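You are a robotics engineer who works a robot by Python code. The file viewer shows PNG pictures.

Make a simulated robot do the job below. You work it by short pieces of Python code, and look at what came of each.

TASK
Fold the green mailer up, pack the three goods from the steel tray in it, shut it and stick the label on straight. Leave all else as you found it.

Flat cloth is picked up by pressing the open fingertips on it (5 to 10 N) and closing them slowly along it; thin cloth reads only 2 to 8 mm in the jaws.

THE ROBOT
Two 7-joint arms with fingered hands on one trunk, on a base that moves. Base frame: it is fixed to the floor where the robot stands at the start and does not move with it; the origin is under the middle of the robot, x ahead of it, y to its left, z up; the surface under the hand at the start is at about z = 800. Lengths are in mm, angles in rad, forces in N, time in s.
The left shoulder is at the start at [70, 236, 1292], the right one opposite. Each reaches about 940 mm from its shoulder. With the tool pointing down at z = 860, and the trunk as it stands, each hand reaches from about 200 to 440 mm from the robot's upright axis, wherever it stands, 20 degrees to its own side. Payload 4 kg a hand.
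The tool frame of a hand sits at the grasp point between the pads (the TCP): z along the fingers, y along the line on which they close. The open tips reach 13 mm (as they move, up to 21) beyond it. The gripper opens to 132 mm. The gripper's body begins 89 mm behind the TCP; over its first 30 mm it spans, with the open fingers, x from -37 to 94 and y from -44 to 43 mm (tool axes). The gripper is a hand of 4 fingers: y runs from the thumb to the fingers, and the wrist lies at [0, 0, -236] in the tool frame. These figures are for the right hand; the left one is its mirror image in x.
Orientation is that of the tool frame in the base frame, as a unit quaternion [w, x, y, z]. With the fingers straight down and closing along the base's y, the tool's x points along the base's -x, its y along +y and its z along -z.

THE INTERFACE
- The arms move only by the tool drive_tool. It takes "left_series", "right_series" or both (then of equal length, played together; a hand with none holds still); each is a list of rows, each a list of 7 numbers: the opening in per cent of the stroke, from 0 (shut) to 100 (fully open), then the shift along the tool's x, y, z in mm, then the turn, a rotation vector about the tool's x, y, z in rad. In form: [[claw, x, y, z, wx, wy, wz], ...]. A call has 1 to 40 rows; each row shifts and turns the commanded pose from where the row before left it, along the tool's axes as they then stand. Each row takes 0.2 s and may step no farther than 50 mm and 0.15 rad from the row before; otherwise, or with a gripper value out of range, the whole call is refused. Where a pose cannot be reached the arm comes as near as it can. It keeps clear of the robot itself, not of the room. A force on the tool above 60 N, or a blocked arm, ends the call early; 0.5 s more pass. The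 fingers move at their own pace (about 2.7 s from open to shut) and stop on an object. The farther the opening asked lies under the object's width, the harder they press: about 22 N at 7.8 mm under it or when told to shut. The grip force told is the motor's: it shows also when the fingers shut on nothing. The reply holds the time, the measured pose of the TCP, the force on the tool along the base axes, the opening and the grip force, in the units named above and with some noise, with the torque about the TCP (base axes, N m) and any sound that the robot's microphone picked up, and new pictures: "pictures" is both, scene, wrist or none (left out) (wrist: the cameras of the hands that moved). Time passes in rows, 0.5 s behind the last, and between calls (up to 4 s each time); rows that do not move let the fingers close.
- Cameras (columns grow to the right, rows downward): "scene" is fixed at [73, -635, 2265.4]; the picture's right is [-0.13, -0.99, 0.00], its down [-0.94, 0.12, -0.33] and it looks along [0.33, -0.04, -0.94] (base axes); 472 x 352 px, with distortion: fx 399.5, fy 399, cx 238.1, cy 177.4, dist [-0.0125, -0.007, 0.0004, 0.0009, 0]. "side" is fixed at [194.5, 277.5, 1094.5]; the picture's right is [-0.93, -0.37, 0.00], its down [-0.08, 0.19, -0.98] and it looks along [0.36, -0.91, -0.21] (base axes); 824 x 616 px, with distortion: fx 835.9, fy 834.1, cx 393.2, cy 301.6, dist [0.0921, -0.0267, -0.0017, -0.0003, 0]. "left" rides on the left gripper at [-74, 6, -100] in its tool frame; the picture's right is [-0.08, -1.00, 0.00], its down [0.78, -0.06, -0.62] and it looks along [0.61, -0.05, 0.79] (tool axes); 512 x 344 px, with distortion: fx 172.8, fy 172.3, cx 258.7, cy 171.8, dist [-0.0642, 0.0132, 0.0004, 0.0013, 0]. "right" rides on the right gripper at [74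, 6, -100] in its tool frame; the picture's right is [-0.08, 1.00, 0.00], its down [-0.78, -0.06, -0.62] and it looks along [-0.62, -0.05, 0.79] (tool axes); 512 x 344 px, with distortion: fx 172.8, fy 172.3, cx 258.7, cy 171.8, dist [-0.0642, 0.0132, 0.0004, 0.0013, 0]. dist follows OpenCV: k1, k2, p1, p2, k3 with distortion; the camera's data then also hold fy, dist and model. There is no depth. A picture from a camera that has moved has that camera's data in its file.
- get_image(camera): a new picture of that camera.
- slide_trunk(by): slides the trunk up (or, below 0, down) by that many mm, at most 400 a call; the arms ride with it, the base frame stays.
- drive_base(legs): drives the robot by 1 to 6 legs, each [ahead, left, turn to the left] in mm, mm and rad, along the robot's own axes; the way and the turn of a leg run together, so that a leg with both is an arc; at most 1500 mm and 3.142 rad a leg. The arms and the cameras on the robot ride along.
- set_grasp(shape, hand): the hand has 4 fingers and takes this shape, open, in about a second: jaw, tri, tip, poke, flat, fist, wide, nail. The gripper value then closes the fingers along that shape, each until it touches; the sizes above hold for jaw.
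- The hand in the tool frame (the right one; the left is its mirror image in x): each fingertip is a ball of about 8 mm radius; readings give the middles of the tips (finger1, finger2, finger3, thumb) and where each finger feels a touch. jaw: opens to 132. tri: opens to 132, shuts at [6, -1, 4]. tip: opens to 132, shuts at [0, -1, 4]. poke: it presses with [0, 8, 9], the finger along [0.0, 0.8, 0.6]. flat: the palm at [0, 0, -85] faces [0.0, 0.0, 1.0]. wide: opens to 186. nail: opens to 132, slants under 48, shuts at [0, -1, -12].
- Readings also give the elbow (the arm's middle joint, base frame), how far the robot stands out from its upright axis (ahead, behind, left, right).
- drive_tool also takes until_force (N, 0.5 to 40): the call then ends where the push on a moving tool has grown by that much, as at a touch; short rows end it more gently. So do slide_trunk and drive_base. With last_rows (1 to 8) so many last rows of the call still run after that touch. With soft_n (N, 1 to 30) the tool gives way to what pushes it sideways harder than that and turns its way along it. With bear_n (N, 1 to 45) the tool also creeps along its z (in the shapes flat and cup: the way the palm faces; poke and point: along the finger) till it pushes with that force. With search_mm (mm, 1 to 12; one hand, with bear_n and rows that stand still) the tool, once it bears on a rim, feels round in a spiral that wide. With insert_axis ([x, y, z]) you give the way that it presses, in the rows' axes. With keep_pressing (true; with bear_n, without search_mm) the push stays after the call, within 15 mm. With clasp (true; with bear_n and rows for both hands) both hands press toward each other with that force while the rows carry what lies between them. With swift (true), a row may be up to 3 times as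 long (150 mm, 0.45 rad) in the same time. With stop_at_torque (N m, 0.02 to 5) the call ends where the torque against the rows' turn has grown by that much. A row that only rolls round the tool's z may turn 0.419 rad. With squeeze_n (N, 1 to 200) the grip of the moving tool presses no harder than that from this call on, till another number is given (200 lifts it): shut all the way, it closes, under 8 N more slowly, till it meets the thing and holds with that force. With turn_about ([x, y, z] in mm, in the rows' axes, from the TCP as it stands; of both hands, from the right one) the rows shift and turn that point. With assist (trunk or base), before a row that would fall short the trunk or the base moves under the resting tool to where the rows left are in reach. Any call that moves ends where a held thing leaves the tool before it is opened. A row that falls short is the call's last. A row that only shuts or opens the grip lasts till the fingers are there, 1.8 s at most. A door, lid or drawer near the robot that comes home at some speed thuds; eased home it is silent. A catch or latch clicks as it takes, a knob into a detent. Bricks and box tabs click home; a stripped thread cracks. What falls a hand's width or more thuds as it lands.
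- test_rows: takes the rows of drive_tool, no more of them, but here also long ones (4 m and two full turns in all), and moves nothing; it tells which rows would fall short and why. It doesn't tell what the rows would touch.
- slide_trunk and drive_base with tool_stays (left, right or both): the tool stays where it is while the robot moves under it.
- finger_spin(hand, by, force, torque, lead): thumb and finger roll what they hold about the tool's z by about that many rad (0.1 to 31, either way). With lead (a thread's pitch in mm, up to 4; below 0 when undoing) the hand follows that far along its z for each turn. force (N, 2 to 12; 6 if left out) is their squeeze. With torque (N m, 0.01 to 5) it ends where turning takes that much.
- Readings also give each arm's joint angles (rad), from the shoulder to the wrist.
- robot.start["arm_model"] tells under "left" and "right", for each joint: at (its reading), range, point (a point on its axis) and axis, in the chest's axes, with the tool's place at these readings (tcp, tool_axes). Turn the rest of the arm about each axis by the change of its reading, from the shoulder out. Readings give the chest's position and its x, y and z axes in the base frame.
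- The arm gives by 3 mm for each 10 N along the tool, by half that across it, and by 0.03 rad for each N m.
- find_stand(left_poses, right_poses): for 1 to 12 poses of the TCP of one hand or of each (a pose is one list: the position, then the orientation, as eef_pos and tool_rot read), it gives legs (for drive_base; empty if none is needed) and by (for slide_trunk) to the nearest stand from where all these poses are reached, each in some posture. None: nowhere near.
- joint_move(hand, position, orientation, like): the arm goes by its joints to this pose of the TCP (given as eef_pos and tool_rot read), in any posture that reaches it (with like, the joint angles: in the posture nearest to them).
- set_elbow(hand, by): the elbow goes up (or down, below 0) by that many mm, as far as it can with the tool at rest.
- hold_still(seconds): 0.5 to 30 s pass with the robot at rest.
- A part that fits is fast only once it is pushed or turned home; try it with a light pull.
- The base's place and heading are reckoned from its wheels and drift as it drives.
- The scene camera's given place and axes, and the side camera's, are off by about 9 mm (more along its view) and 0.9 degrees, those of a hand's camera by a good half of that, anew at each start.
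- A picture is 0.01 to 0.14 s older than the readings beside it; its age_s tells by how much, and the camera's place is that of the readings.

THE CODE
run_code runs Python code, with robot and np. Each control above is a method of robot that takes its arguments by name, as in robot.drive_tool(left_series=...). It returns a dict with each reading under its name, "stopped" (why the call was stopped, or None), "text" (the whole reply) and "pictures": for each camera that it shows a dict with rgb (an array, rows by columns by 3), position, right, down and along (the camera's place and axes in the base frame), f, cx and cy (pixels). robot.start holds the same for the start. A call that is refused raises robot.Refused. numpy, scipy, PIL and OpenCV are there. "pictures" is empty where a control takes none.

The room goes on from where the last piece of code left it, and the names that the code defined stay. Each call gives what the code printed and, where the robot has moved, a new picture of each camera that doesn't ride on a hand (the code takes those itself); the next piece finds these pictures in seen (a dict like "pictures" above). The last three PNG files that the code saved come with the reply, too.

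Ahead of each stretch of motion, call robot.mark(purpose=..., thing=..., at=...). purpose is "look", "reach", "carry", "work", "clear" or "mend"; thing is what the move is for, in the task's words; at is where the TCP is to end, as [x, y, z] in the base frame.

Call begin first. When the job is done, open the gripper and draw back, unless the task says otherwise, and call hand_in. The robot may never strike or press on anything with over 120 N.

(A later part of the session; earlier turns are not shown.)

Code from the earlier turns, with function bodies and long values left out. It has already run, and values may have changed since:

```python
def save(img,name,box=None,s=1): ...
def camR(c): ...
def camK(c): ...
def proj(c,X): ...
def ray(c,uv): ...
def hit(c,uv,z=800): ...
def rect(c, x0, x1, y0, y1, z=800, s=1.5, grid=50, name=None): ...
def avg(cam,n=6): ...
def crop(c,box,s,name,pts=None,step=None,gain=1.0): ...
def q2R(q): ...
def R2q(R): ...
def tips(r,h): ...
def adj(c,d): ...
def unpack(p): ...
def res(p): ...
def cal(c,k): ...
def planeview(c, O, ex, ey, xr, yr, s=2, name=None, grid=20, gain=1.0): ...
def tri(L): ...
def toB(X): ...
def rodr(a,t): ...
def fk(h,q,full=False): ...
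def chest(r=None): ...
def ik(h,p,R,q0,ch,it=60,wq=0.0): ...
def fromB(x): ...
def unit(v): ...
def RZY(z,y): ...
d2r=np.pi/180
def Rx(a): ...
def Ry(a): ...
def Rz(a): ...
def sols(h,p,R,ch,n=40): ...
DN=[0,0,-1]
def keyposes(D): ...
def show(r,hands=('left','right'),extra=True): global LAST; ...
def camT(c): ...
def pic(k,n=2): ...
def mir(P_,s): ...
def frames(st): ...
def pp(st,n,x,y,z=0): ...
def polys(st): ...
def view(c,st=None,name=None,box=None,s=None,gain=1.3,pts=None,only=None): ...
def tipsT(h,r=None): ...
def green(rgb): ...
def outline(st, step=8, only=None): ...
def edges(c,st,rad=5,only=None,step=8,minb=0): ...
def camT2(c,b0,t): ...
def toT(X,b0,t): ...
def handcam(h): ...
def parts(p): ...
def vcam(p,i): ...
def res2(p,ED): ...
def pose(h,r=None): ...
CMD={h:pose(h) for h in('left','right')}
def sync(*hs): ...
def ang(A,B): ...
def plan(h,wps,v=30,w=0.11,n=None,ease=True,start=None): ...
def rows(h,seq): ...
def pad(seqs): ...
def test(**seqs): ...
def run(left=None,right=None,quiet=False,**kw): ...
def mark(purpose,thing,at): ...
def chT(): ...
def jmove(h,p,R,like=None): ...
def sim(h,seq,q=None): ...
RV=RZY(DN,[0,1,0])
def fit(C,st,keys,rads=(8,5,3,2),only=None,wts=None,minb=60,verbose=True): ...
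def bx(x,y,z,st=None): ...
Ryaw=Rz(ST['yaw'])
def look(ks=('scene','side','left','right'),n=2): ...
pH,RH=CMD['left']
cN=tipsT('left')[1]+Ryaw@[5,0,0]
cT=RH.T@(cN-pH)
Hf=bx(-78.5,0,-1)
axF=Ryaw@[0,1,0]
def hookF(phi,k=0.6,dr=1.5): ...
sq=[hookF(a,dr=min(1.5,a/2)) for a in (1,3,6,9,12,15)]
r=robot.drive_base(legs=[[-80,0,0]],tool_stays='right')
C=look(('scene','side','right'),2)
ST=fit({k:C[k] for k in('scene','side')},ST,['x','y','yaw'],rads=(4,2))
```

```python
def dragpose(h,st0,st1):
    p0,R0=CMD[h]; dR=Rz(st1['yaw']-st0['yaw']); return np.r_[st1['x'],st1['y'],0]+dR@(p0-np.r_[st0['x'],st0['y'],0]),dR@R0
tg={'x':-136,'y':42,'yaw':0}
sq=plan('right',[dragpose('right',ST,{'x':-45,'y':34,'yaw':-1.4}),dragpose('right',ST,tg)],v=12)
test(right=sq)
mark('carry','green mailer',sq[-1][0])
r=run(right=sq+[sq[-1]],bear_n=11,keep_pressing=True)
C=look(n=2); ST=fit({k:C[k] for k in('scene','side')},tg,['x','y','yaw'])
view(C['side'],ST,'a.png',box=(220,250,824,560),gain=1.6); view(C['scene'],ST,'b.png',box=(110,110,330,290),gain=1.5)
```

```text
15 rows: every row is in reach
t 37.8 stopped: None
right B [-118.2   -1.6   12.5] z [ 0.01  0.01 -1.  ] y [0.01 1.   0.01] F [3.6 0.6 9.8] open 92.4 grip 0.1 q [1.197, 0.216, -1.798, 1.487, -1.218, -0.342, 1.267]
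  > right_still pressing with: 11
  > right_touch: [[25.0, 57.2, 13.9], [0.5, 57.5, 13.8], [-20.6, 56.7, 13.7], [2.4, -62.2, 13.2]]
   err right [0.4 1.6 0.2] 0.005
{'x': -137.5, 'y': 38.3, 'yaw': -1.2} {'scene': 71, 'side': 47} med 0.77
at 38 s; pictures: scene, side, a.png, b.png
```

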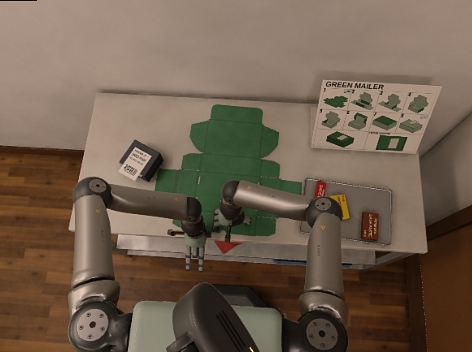

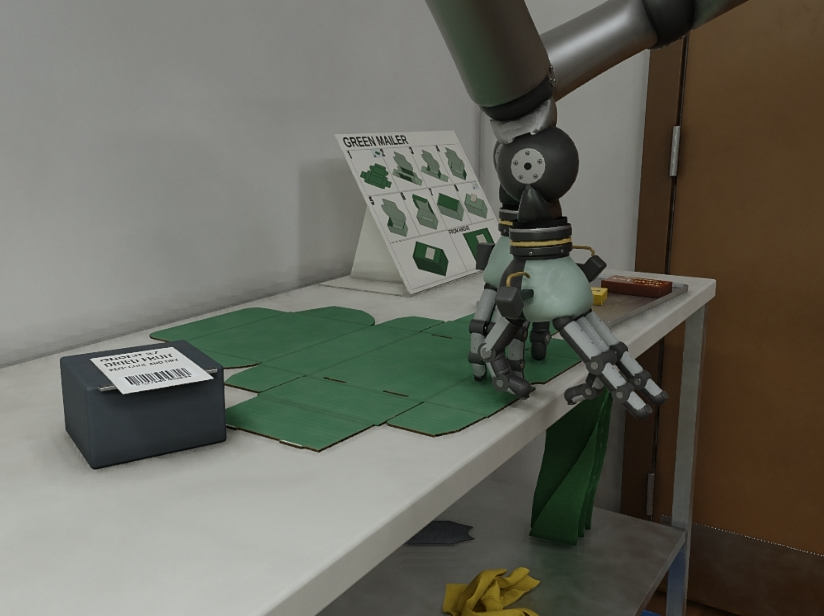

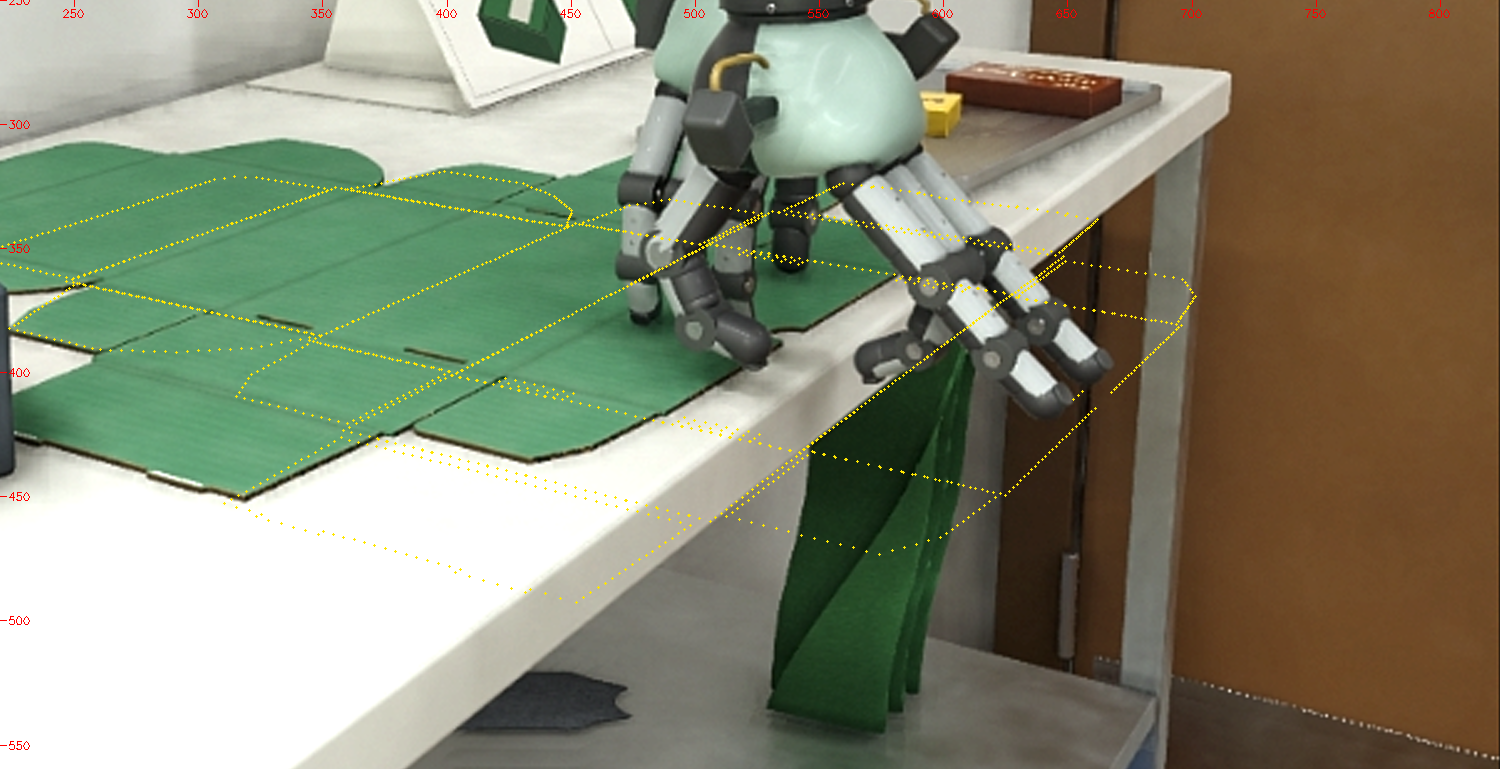

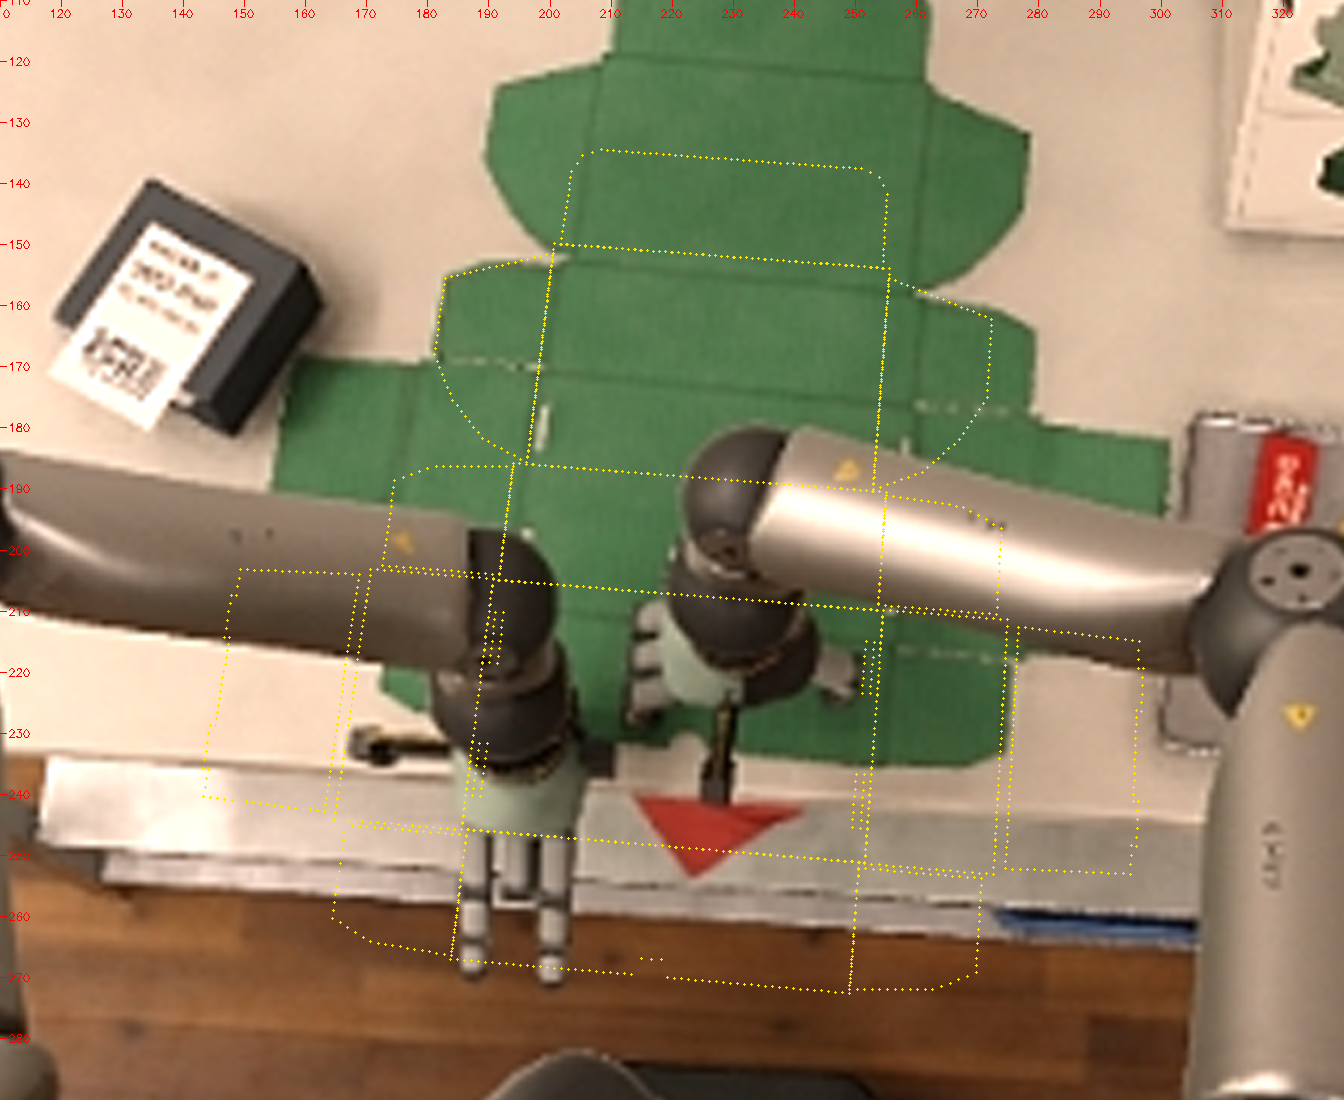

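```python
ST=fit({k:C[k] for k in('scene','side')},{'x':2,'y':23,'yaw':-2},['x','y','yaw'])
Ryaw=Rz(ST['yaw']); p0=CMD['right'][0]
sq=plan('right',[(p0+[10,0,22],None,78,12),(bx(5,-28,34),Ryaw@RV,100,14),(bx(17,-28,19),None,100,8)])
test(right=sq)
mark('mend','green mailer floor',bx(17,-28,13))
run(right=sq)
r=run(right=[(CMD['right'][0],CMD['right'][1],100)]*6,bear_n=10,keep_pressing=True); print(r['right_fingertips'])
```

```text
{'x': 0.4, 'y': 23.5, 'yaw': -2.2} {'scene': 181, 'side': 180} med 0.18
15 rows: every row is in reach
t 41.3 stopped: None
right B [14.7 -6.5 12.7] z [-0.01 -0.01 -1.  ] y [ 0.03  1.   -0.01] F [-0.2 -0.1  0.2] open 131.0 grip 0.0 q [1.248, -0.003, -1.808, 0.819, -1.19, -0.082, 0.888]
   err right [-1.6 -1.4 -6.3] 0.012
t 42.6 stopped: None
right B [15.3 -6.5 10.4] z [-0. -0. -1.] y [ 0.03  1.   -0.  ] F [-1.  -1.1  7.4] open 131.6 grip 0.1 q [1.243, -0.003, -1.808, 0.806, -1.176, -0.077, 0.873]
  > right_still pressing with: 10
  > right_touch: [[23.0, 74.0, 10.9], [0.0, 73.9, 12.1], [-23.1, 73.2, 11.5], [-0.3, -75.5, 11.3]]
   err right [-1.  -1.4 -8.6] 0.008
[[22.3, 73.8, 5.3], [-0.1, 75.1, 4.9], [-22.6, 73.7, 4.3], [0.3, -76.3, 3.8]]
at 43 s; pictures: scene, side
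```

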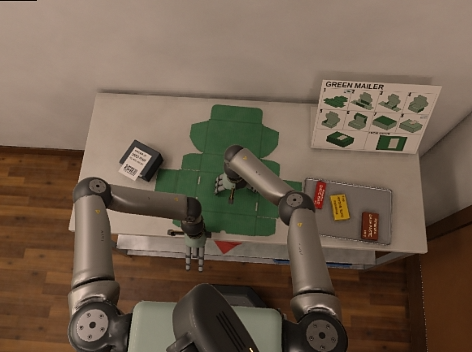

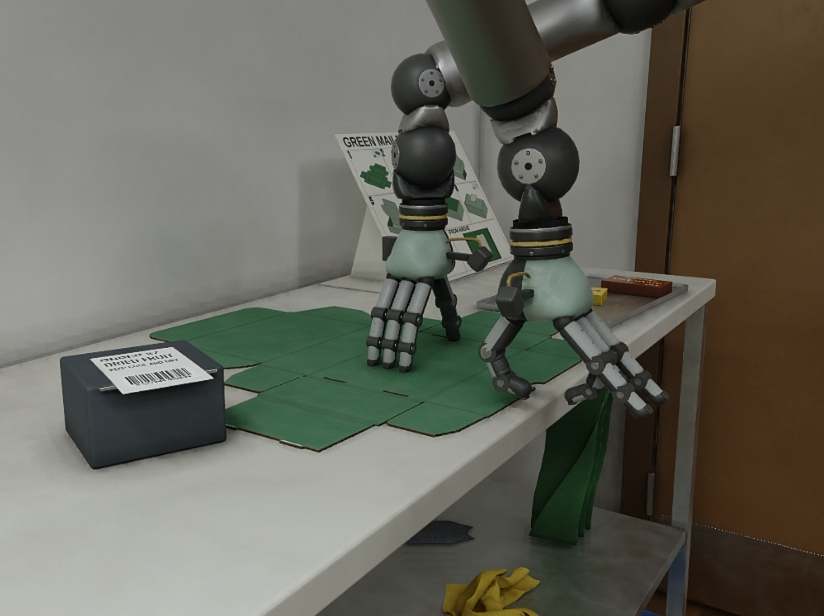

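```python
sq=plan('right',[dragpose('right',ST,{'x':-45,'y':34,'yaw':-1.4})],v=12)
mark('carry','green mailer',[-119,14,10])
r=run(right=sq,bear_n=10,keep_pressing=True)
C=look(('scene','side'),1); ST=fit(C,{'x':-42,'y':33,'yaw':-1.5},['x','y','yaw'])
```

```text
t 44.1 stopped: None
right B [-26.9   4.9  10.3] z [-0.  0. -1.] y [0.03 1.   0.  ] F [ 3.5 -1.  11.2] open 132.1 grip 0.1 q [1.222, 0.077, -1.77, 1.056, -1.201, -0.195, 1.014]
  > right_still pressing with: 10
  > right_touch: [[22.8, 74.9, 11.9], [0.5, 74.0, 12.8], [-21.9, 74.9, 12.2], [-0.5, -76.2, 10.9]]
   err right [ 2.8  0.7 -0.1] 0.011
{'x': -21.9, 'y': 29.9, 'yaw': -2.0} {'scene': 177, 'side': 165} med 0.18
at 44 s; pictures: scene, side
```

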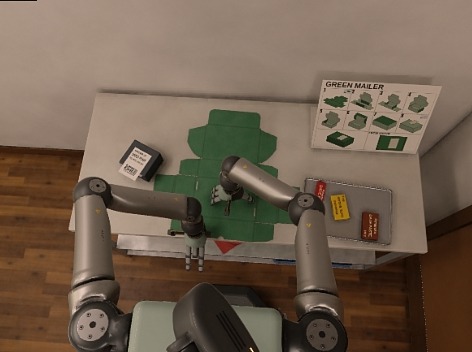

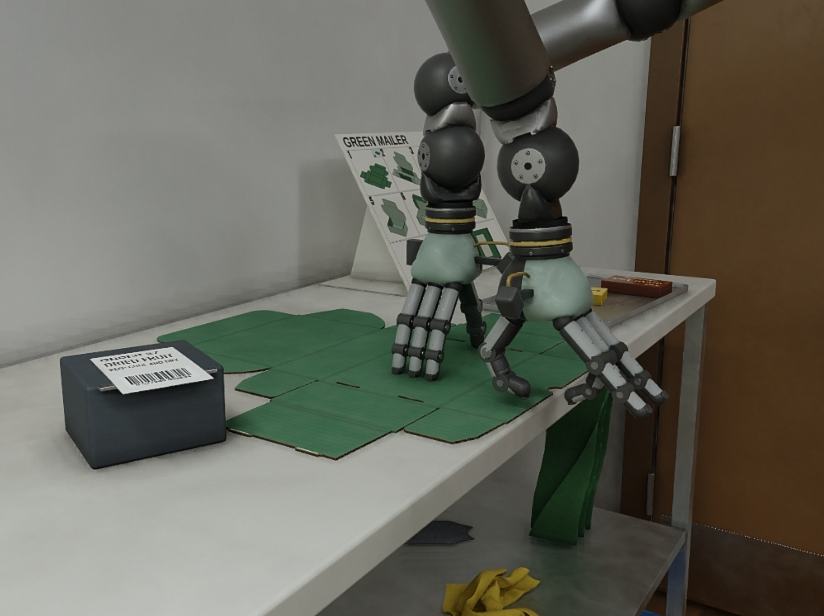

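```python
sq=plan('right',[dragpose('right',ST,{'x':-57,'y':35,'yaw':-1.3})],v=5)
p0=pose('right')[0]; s0=dict(ST)
r=run(right=[(CMD['right'][0],CMD['right'][1],100)]*2+sq,bear_n=20,keep_pressing=True)
C=look(('scene','side'),1); ST=fit(C,dict(ST,x=-50,y=34),['x','y','yaw'],rads=(10,6,3,2)); print('hand',pose('right')[0]-p0,'blank',ST['x']-s0['x'],ST['y']-s0['y'])
```

```text
t 46.8 stopped: None
right B [-56.8  10.8   9.5] z [ 0.01  0.   -1.  ] y [0.02 1.   0.01] F [ 8.3 -1.9 21. ] open 131.5 grip 0.1 q [1.201, 0.119, -1.756, 1.203, -1.216, -0.269, 1.1]
  > right_still pressing with: 20
  > right_touch: [[22.8, 75.2, 11.4], [0.4, 74.0, 10.7], [-22.4, 73.2, 11.0], [-0.2, -76.0, 10.3]]
   err right [ 4.9  0.8 -0.8] 0.008
{'x': -38.6, 'y': 32.6, 'yaw': -1.8} {'scene': 193, 'side': 160} med 0.2
hand [-29.94   5.88  -0.8 ] blank -16.71650337525577 2.6934756152606134
at 47 s; pictures: scene, side
```

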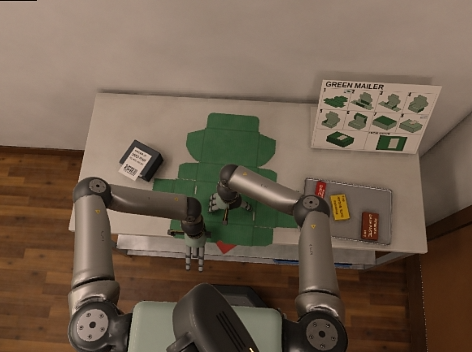

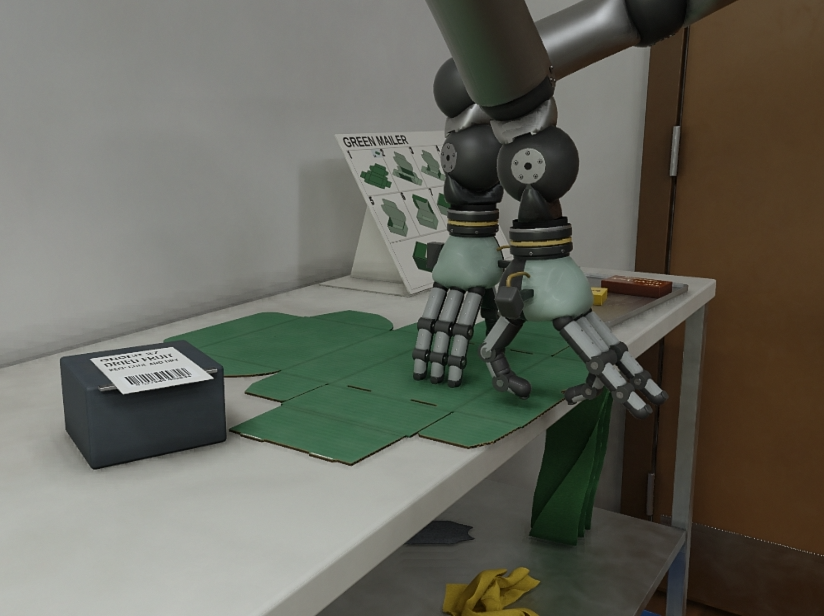

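```python
def unload(h,F):
    # the aim lies under the measured pose while the hand presses
    p,R=pose(h); CMD[h]=(p-np.array(F,float)*np.array([.5,.5,.55]),R)
unload('right',[8.3,-1.9,21]); Ryaw=Rz(ST['yaw']); p0=pose('right')[0]
sq=plan('right',[(p0+[0,0,10],None,100,10),(bx(15,-28,30),Ryaw@RV,100,14),(bx(46,-30,19),None,100,9)])
mark('reach','green mailer floor',bx(46,-30,11))
run(right=sq); sync('right')
r=run(right=[(CMD['right'][0],CMD['right'][1],100)]*5,bear_n=12,keep_pressing=True)
if 'right_touch' in r['text']:
    sq=plan('right',[(CMD['right'][0]+[-52,8,0],Rz(1.5)@CMD['right'][1])],v=8)
    mark('carry','green mailer',sq[-1][0])
    r=run(right=sq,bear_n=12,keep_pressing=True)
C=look(('scene','side'),2); ST=fit(C,dict(ST,x=-64,y=36),['x','y','yaw'],rads=(10,6,3,2))
```

```text
t 49.4 stopped: None
right B [ 1.3  0.6 21.8] z [-0.01 -0.01 -1.  ] y [ 0.02  1.   -0.01] F [ 0.7 -0.3 -0.4] open 131.4 grip 0.2 q [1.246, 0.016, -1.761, 0.888, -1.232, -0.134, 0.909]
   err right [-5.1 -0.6  2.8] 0.024
t 50.8 stopped: None
right B [ 3.3 -0.8 10.4] z [-0.01 -0.   -1.  ] y [ 0.02  1.   -0.  ] F [-0.7 -1.4  5.3] open 131.2 grip 0.1 q [1.227, 0.009, -1.77, 0.85, -1.199, -0.126, 0.878]
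  > right_still pressing with: 12
  > right_touch: [[22.6, 74.6, 11.6], [-0.5, 73.7, 11.0], [-23.0, 74.0, 10.2], [-0.2, -76.1, 12.0]]
   err right [  2.   -1.4 -11.4] 0.013
t 52.9 stopped: None
right B [-45.    7.9  10.6] z [-0.  0. -1.] y [-0.  1.  0.] F [ 4.7 -1.2 11.6] open 131.4 grip 0.0 q [1.197, 0.099, -1.737, 1.129, -1.225, -0.248, 1.025]
  > right_still pressing with: 12
  > right_touch: [[22.2, 75.2, 10.8], [0.4, 74.3, 11.5], [-24.4, 75.4, 11.0], [-0.2, -76.5, 11.3]]
   err right [3.7 0.7 0.2] 0.012
{'x': -66.8, 'y': 35.9, 'yaw': 0.5} {'scene': 185, 'side': 138} med 0.21
at 53 s; pictures: scene, side
```

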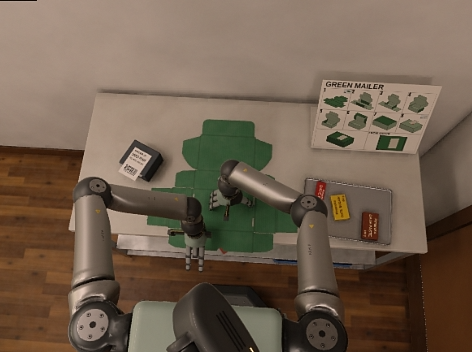

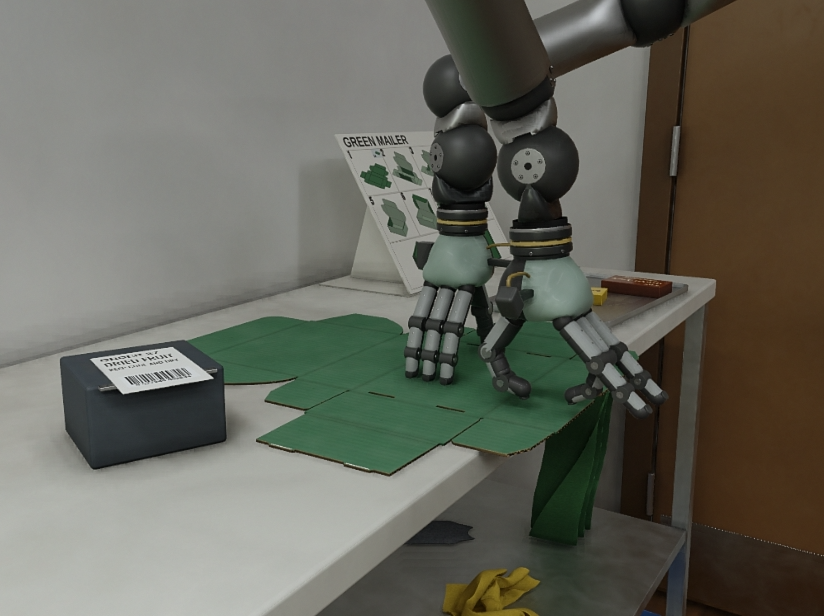

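```python
sync('left'); Ryaw=Rz(ST['yaw'])
RF2=Ryaw@Ry(-25)@RZY(DN,[-1,0,0]); mb=np.array([0,30,-10.])
def ballF(phi,r=64,y=92,off=9.5):
    a=phi*d2r; return bx(-78.5-r*np.cos(a)-off*np.sin(a),y,-1+r*np.sin(a)-off*np.cos(a))
def at(ball,R,loc): return np.asarray(ball)-R@loc
wp=[(at(bx(-176,88,14),Ryaw@Ry(-16)@RZY(DN,[-1,0,0]),mb),Ryaw@Ry(-16)@RZY(DN,[-1,0,0]),34),(at(bx(-171,92,-13),RF2,mb),RF2,34,9),(at(bx(-145,92,-14),RF2,mb),RF2,34,8)]
s1=plan('left',wp,v=10)
s2=[(at(ballF(a),RF2,mb),RF2,34) for a in (0,4,10,18,27,36,45)]
print(test(left=s1+s2+[(at(ballF(a),RF2,mb),RF2,34) for a in (60,80,100,115)]))
mark('reach','green mailer front wall',s1[-1][0]); run(left=s1)
mark('work','green mailer front wall',at(ballF(115),RF2,mb)); r=run(left=s2+[s2[-1]]*3)
C=look(n=2); ST['F']=45; ST=fit({k:C[k] for k in('side','left')},ST,['F'],only=['F','eFL','eFR'])
view(C['side'],ST,'a.png',box=(330,230,730,500),gain=1.6); view(C['left'],ST,'b.png')
```

```text
22 rows: every row is in reach
True
t 55.6 stopped: None
left B [-183.1  127.1  -10. ] z [ 0.42  0.   -0.91] y [-0.91 -0.01 -0.42] F [-0.4 -0.7 -0.2] open 41.9 grip 0.1 q [1.22, 0.417, -2.213, 1.981, -0.857, -1.025, -0.152]
  > right_still pressing with: 12
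  > right_touch: [[23.2, 74.4, 12.4], [0.0, 74.5, 11.1], [-23.2, 74.4, 11.2], [0.0, -74.5, 10.8]]
   err left [-1.9  0.3  0.4] 0.003
t 58.1 stopped: None
left B [-168.5  127.9   39.1] z [ 0.42  0.01 -0.91] y [-0.91 -0.01 -0.42] F [-3.1  0.  -4.7] open 43.2 grip 0.1 q [1.283, 0.447, -2.103, 2.077, -1.094, -0.976, 0.0]
  > left_touch: [-, [0.5, 26.0, -12.7], -, -]
  > right_still pressing with: 12
  > right_touch: [[24.2, 76.4, 10.8], [1.2, 74.2, 11.8], [-23.0, 74.2, 13.1], [0.0, -74.6, 12.2]]
   err left [-1.8  0.9 -2. ] 0.003
{'F': 42.9} {'side': 4, 'left': 0} med 0.04
at 58 s; pictures: scene, side, a.png, b.png
```

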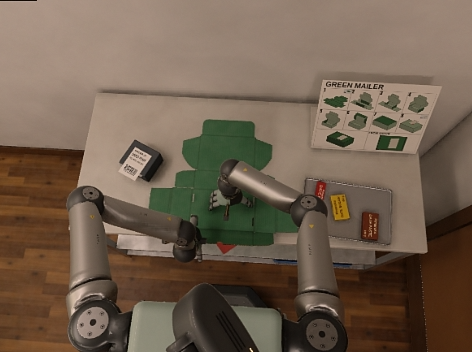

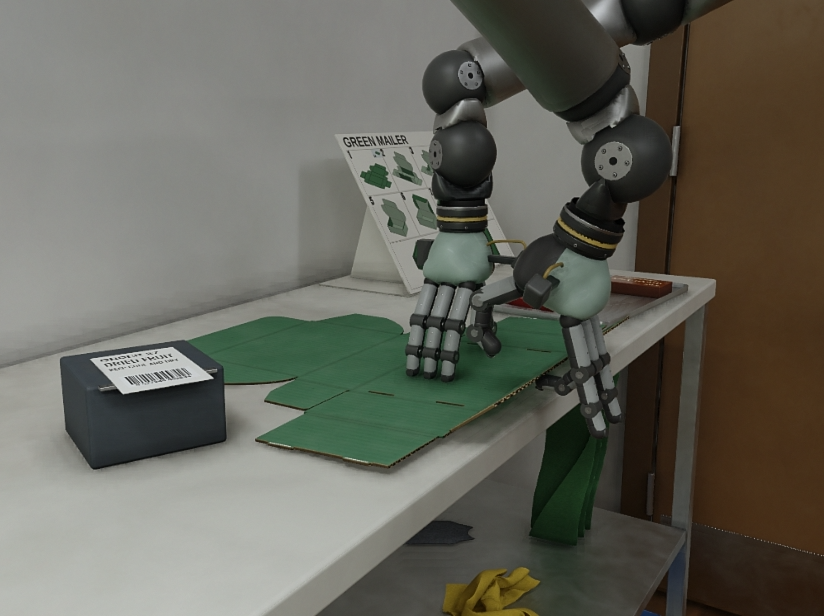

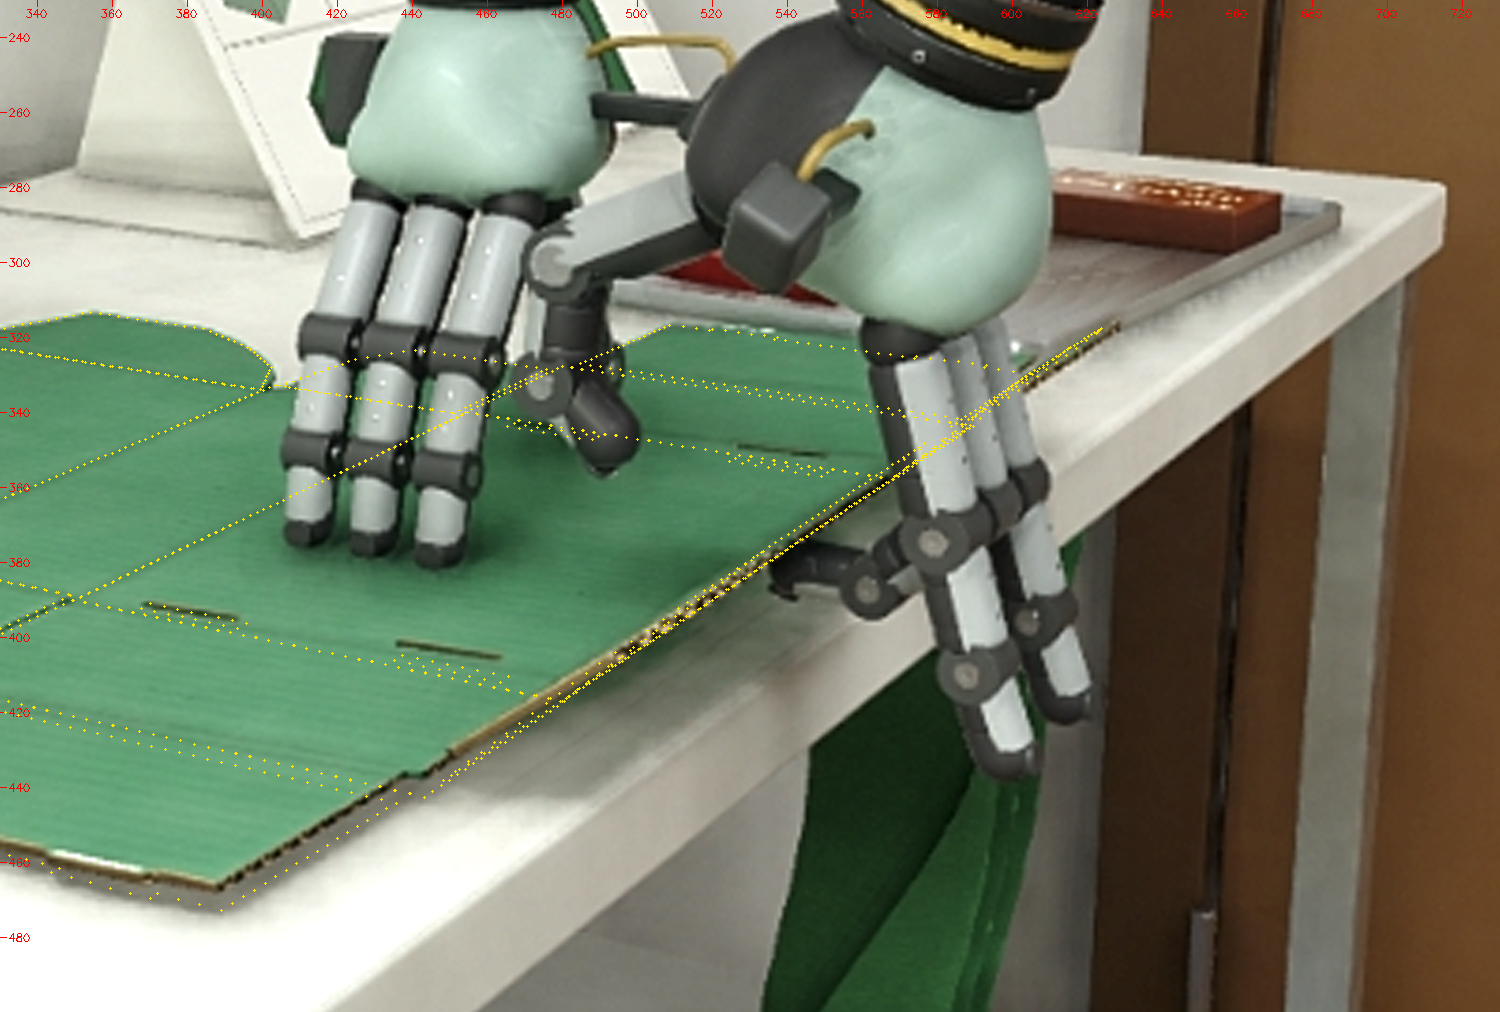

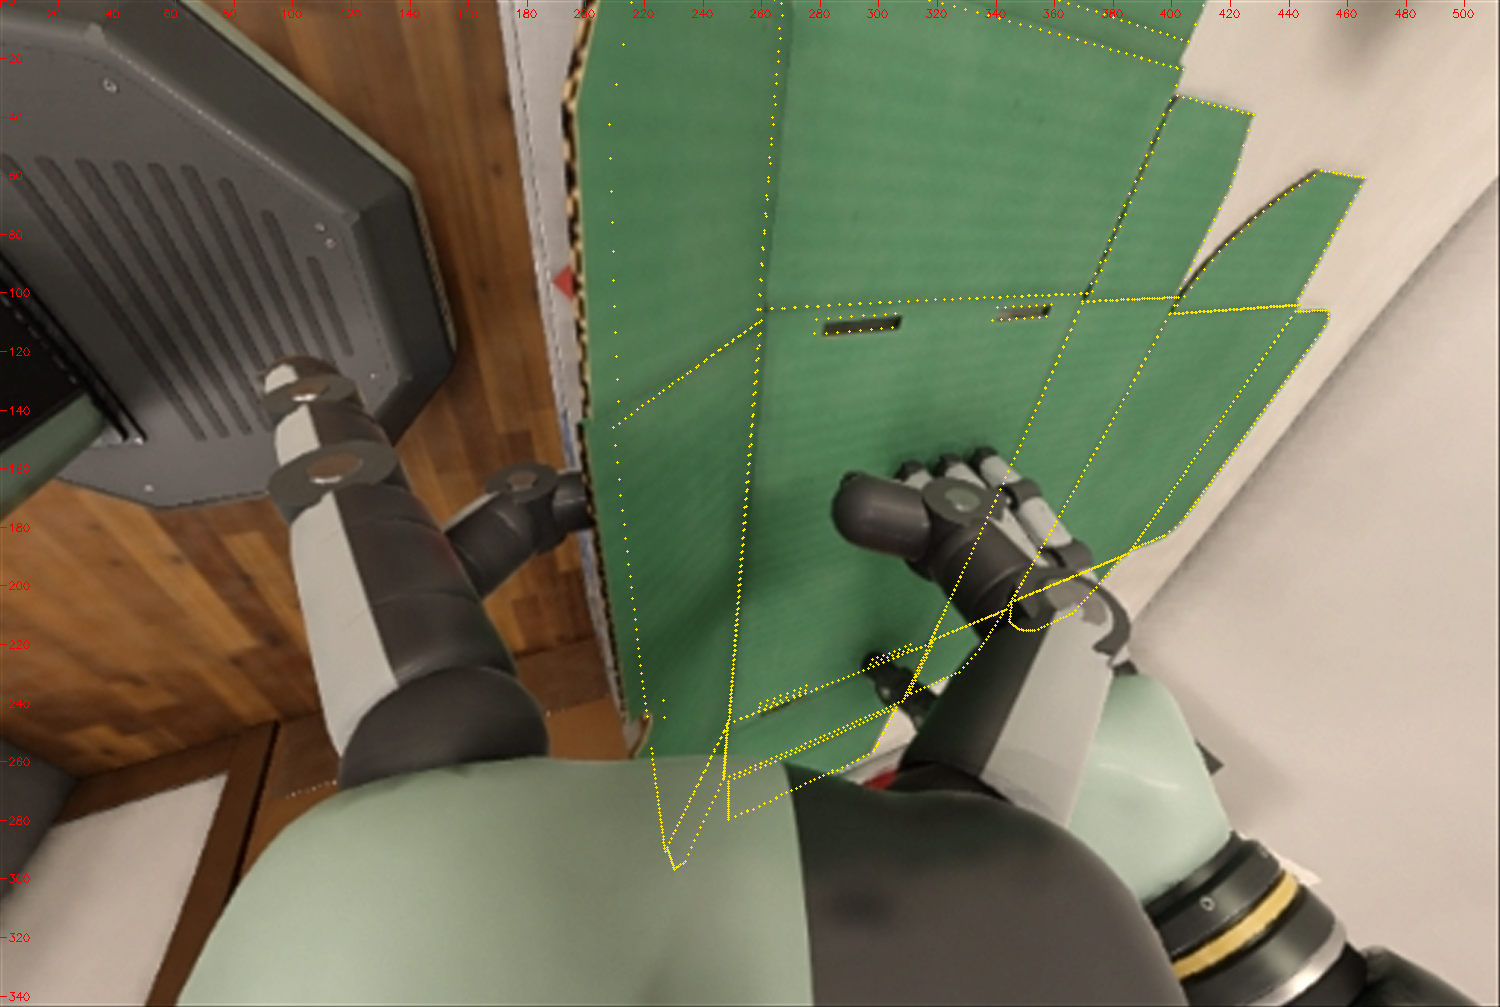

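```python
r=run(right=[(CMD['right'][0],CMD['right'][1],100)]*4,bear_n=26,keep_pressing=True); show(r,('left',),False)
s2=[(at(ballF(a),RF2,mb),RF2,34) for a in (50,58,67,76,84,90)]
r=run(left=s2+[s2[-1]]*3)
s2=[(at(ballF(a),RF2,mb),RF2,34) for a in (96,104,112,118,122)]
r=run(left=s2+[s2[-1]]*3)
C=look(n=2); ST['F']=120; ST=fit({k:C[k] for k in('side','scene')},ST,['x','y','yaw'],rads=(4,2),only=['lid','tuck','dL','dR','iL','iR','eBL','eBR']); ST=fit({k:C[k] for k in('side','left','right')},ST,['F'],only=['F','eFL','eFR'])
view(C['side'],ST,'a.png',box=(330,230,730,500),gain=1.6); view(C['left'],ST,'b.png')
```

```text
t 59.4 stopped: None
right B [-47.    8.9   9.6] z [-0.01  0.01 -1.  ] y [-0.    1.    0.01] F [ 1.7 -1.9 20.4] open 131.1 grip 0.1 q [1.192, 0.099, -1.735, 1.119, -1.22, -0.243, 1.014]
  > left_touch: [-, [-0.1, 24.1, -12.7], -, -]
  > right_still pressing with: 26
  > right_touch: [[22.4, 75.7, 11.0], [-0.7, 76.7, 11.3], [-22.8, 74.8, 11.0], [-0.3, -77.9, 10.2]]
   err right [-2.   0.9 -1. ] 0.007
t 59.4 stopped: None
left B [-168.2  128.1   39.8] z [ 0.43  0.   -0.91] y [-0.91 -0.01 -0.43] F [-1.6  0.6 -5. ] open 41.5 grip 0.1 q [1.283, 0.447, -2.105, 2.072, -1.086, -0.976, -0.009]
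t 61.7 stopped: None
left B [-125.7  127.    65.5] z [ 0.42  0.   -0.91] y [-0.91 -0.01 -0.42] F [-3.9 -0.1 -2.4] open 43.0 grip 0.1 q [1.356, 0.48, -2.044, 2.044, -1.094, -0.86, -0.075]
  > left_touch: [-, [0.8, 24.2, -3.6], -, -]
  > right_still pressing with: 26
  > right_touch: [[22.9, 74.3, 10.8], [0.0, 75.1, 10.4], [-23.0, 74.4, 11.3], [0.3, -76.4, 10.5]]
   err left [-1.5 -0.4 -1.1] 0.004
t 64.0 stopped: None
left B [-91.6 126.9  64.6] z [ 0.42  0.01 -0.91] y [-0.91 -0.01 -0.42] F [-3.3  0.1  0.3] open 42.5 grip 0.1 q [1.368, 0.487, -2.025, 1.951, -1.025, -0.794, -0.199]
  > left_touch: [-, [0.9, 25.8, -3.4], -, -]
  > right_still pressing with: 26
  > right_touch: [[22.5, 76.8, 10.4], [-0.5, 75.6, 10.3], [-22.9, 78.1, 10.7], [0.0, -76.8, 10.5]]
   err left [-2.8 -0.8  2.7] 0.003
{'x': -67.1, 'y': 36.5, 'yaw': 0.3} {'side': 132, 'scene': 142} med 0.21
{'F': 117.6} {'side': 33, 'left': 25, 'right': 7} med 0.82
at 64 s; pictures: scene, side, a.png, b.png
```

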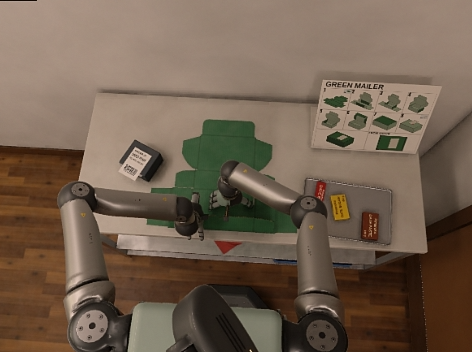

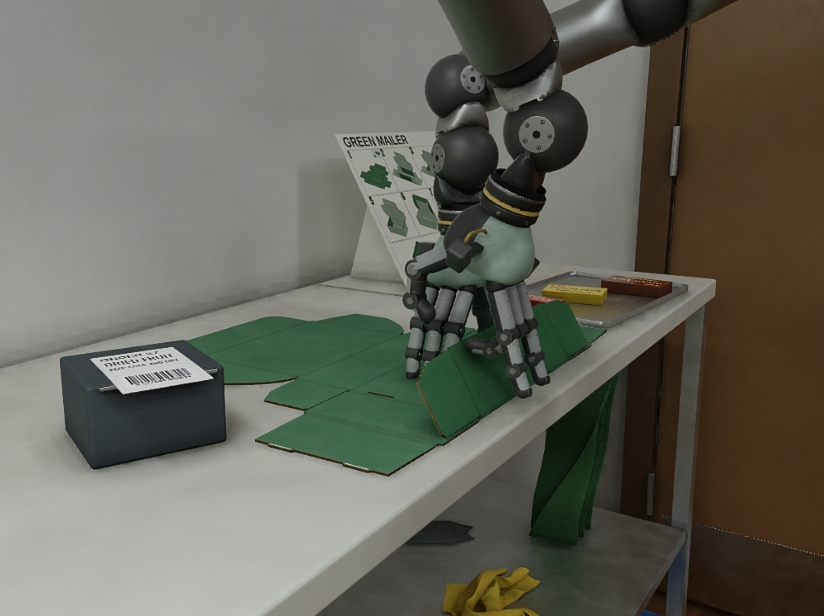

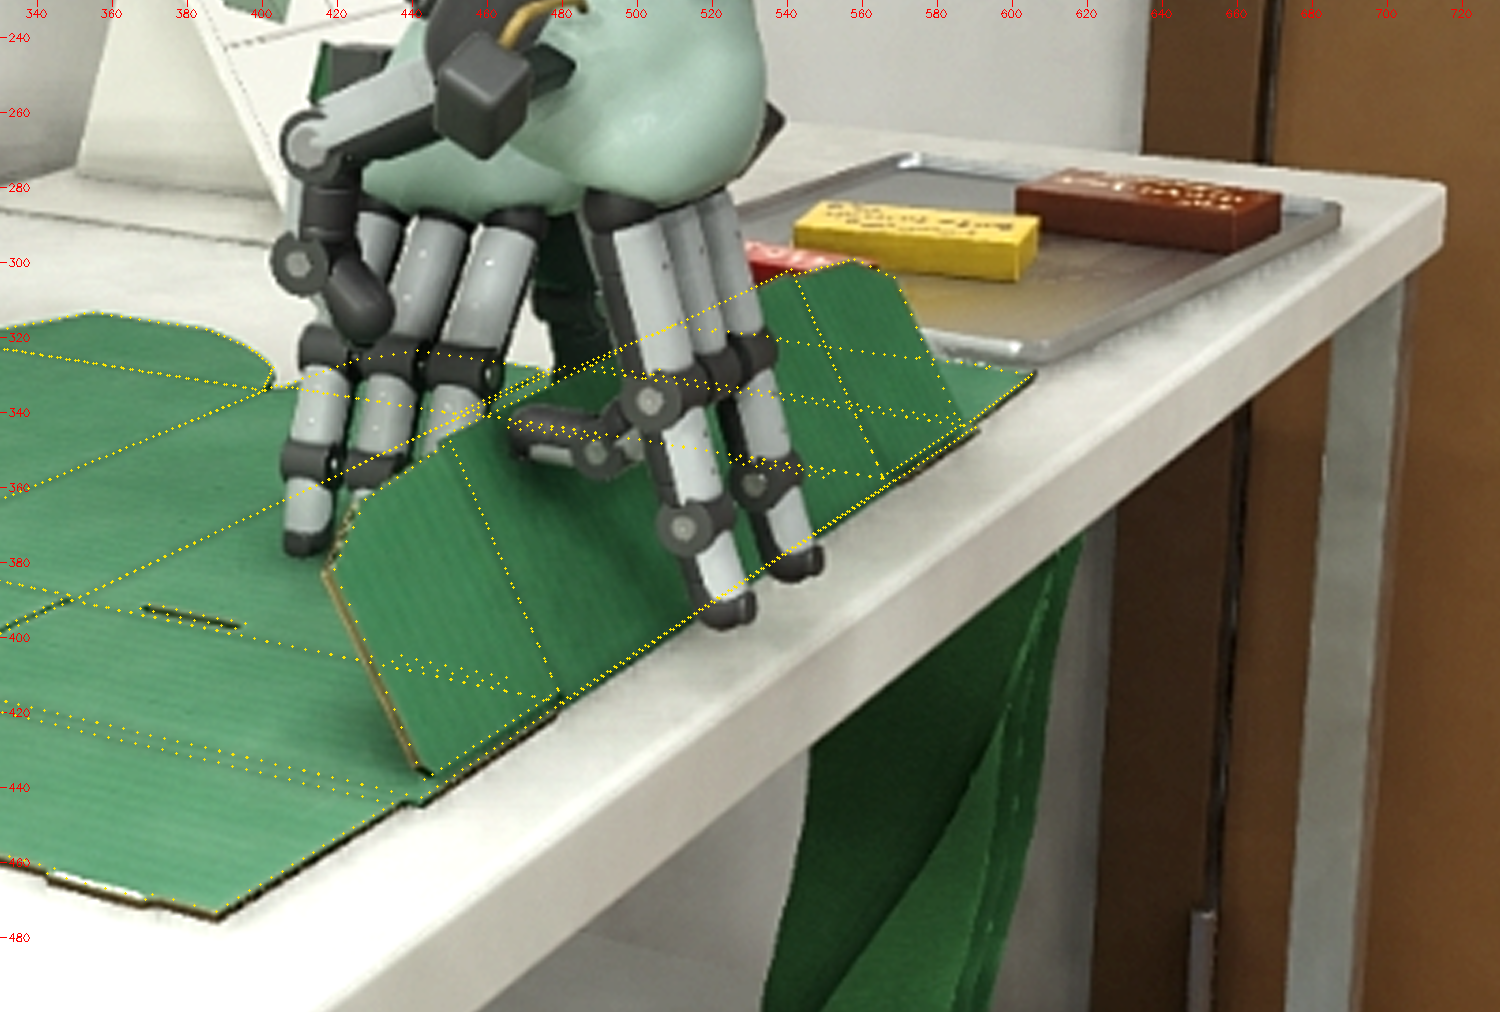

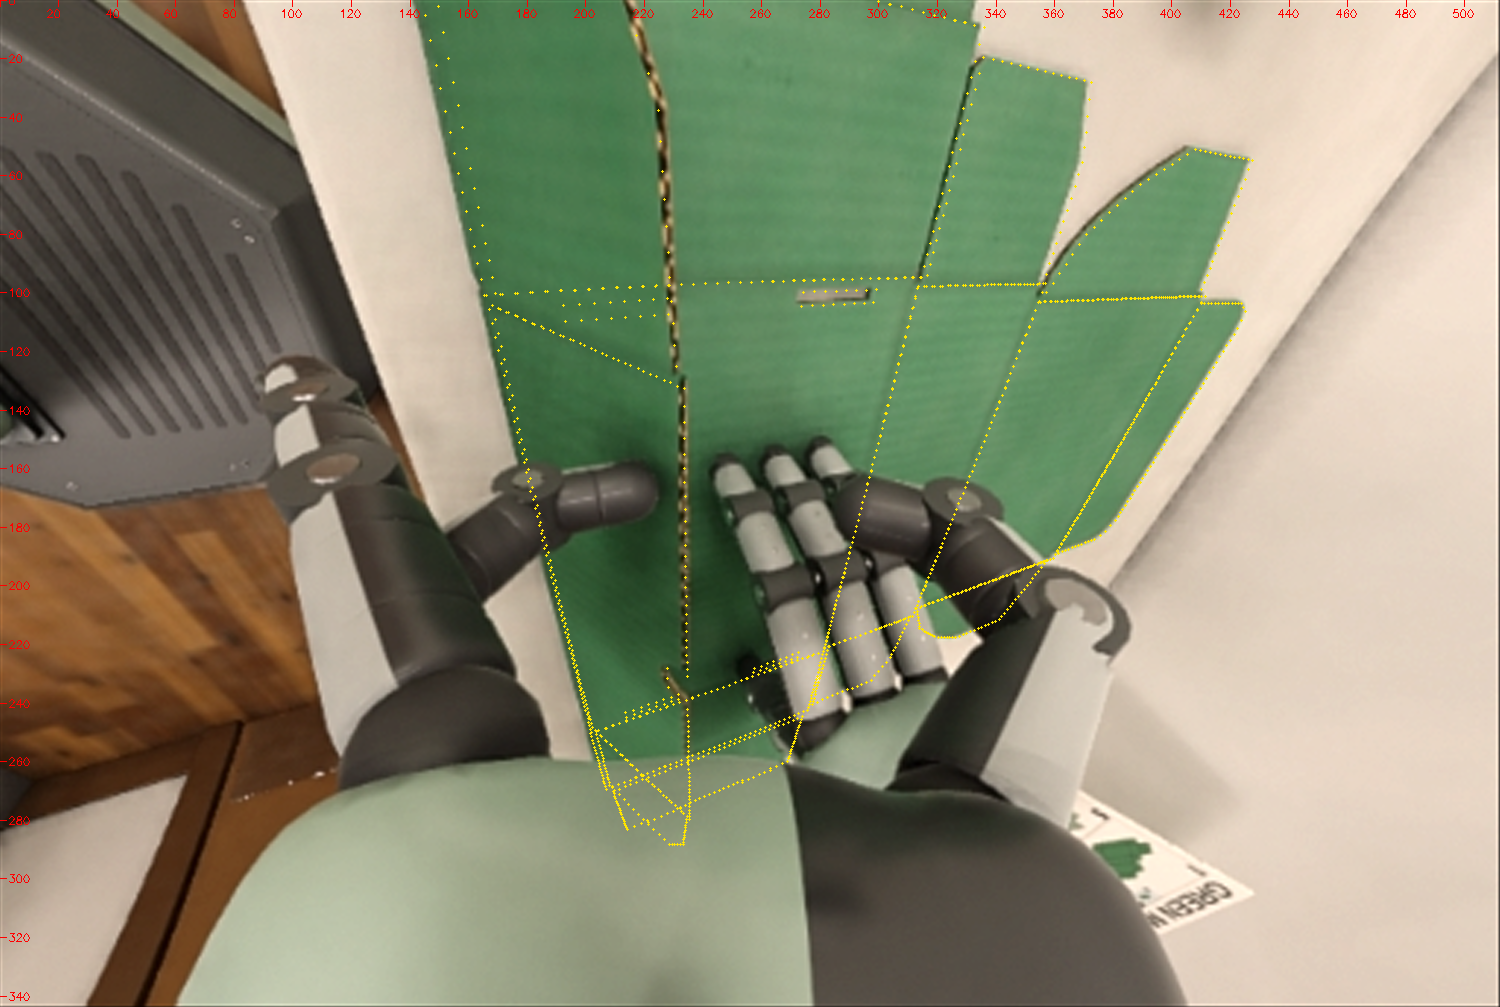

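```python
s2=[(at(ballF(a),RF2,mb),RF2,34) for a in (118,110,100,90,80,72)]
r=run(left=s2+[s2[-1]]*3)
C=look(n=2)
def scan(C,st,key,vals,only,rad=3):
    return [(v,sum(len(edges(c,dict(st,**{key:v}),rad,only=only,minb=60)) for c in C.values())) for v in vals]
print(scan(C,ST,'F',range(60,116,5),['F','eFL','eFR']))
view(C['side'],dict(ST,F=90),'a.png',box=(330,230,730,500),gain=1.6); view(C['left'],dict(ST,F=90),'b.png')
```

```text
t 66.7 stopped: None
left B [-145.8  129.3   61.2] z [ 0.42  0.   -0.91] y [-0.91 -0.01 -0.42] F [-0.5  0.1 -0.2] open 43.5 grip 0.1 q [1.333, 0.471, -2.058, 2.079, -1.126, -0.904, -0.017]
  > left_touch: [-, [-0.2, 24.0, -10.6], -, -]
  > right_still pressing with: 26
  > right_touch: [[23.6, 74.3, 11.6], [0.3, 76.7, 10.2], [-23.4, 76.5, 10.4], [0.5, -76.1, 9.2]]
   err left [-2.3  1.1  0.7] 0.003
[(60, 60), (65, 99), (70, 115), (75, 85), (80, 69), (85, 46), (90, 44), (95, 48), (100, 47), (105, 47), (110, 52), (115, 51)]
at 67 s; pictures: scene, side, a.png, b.png
```

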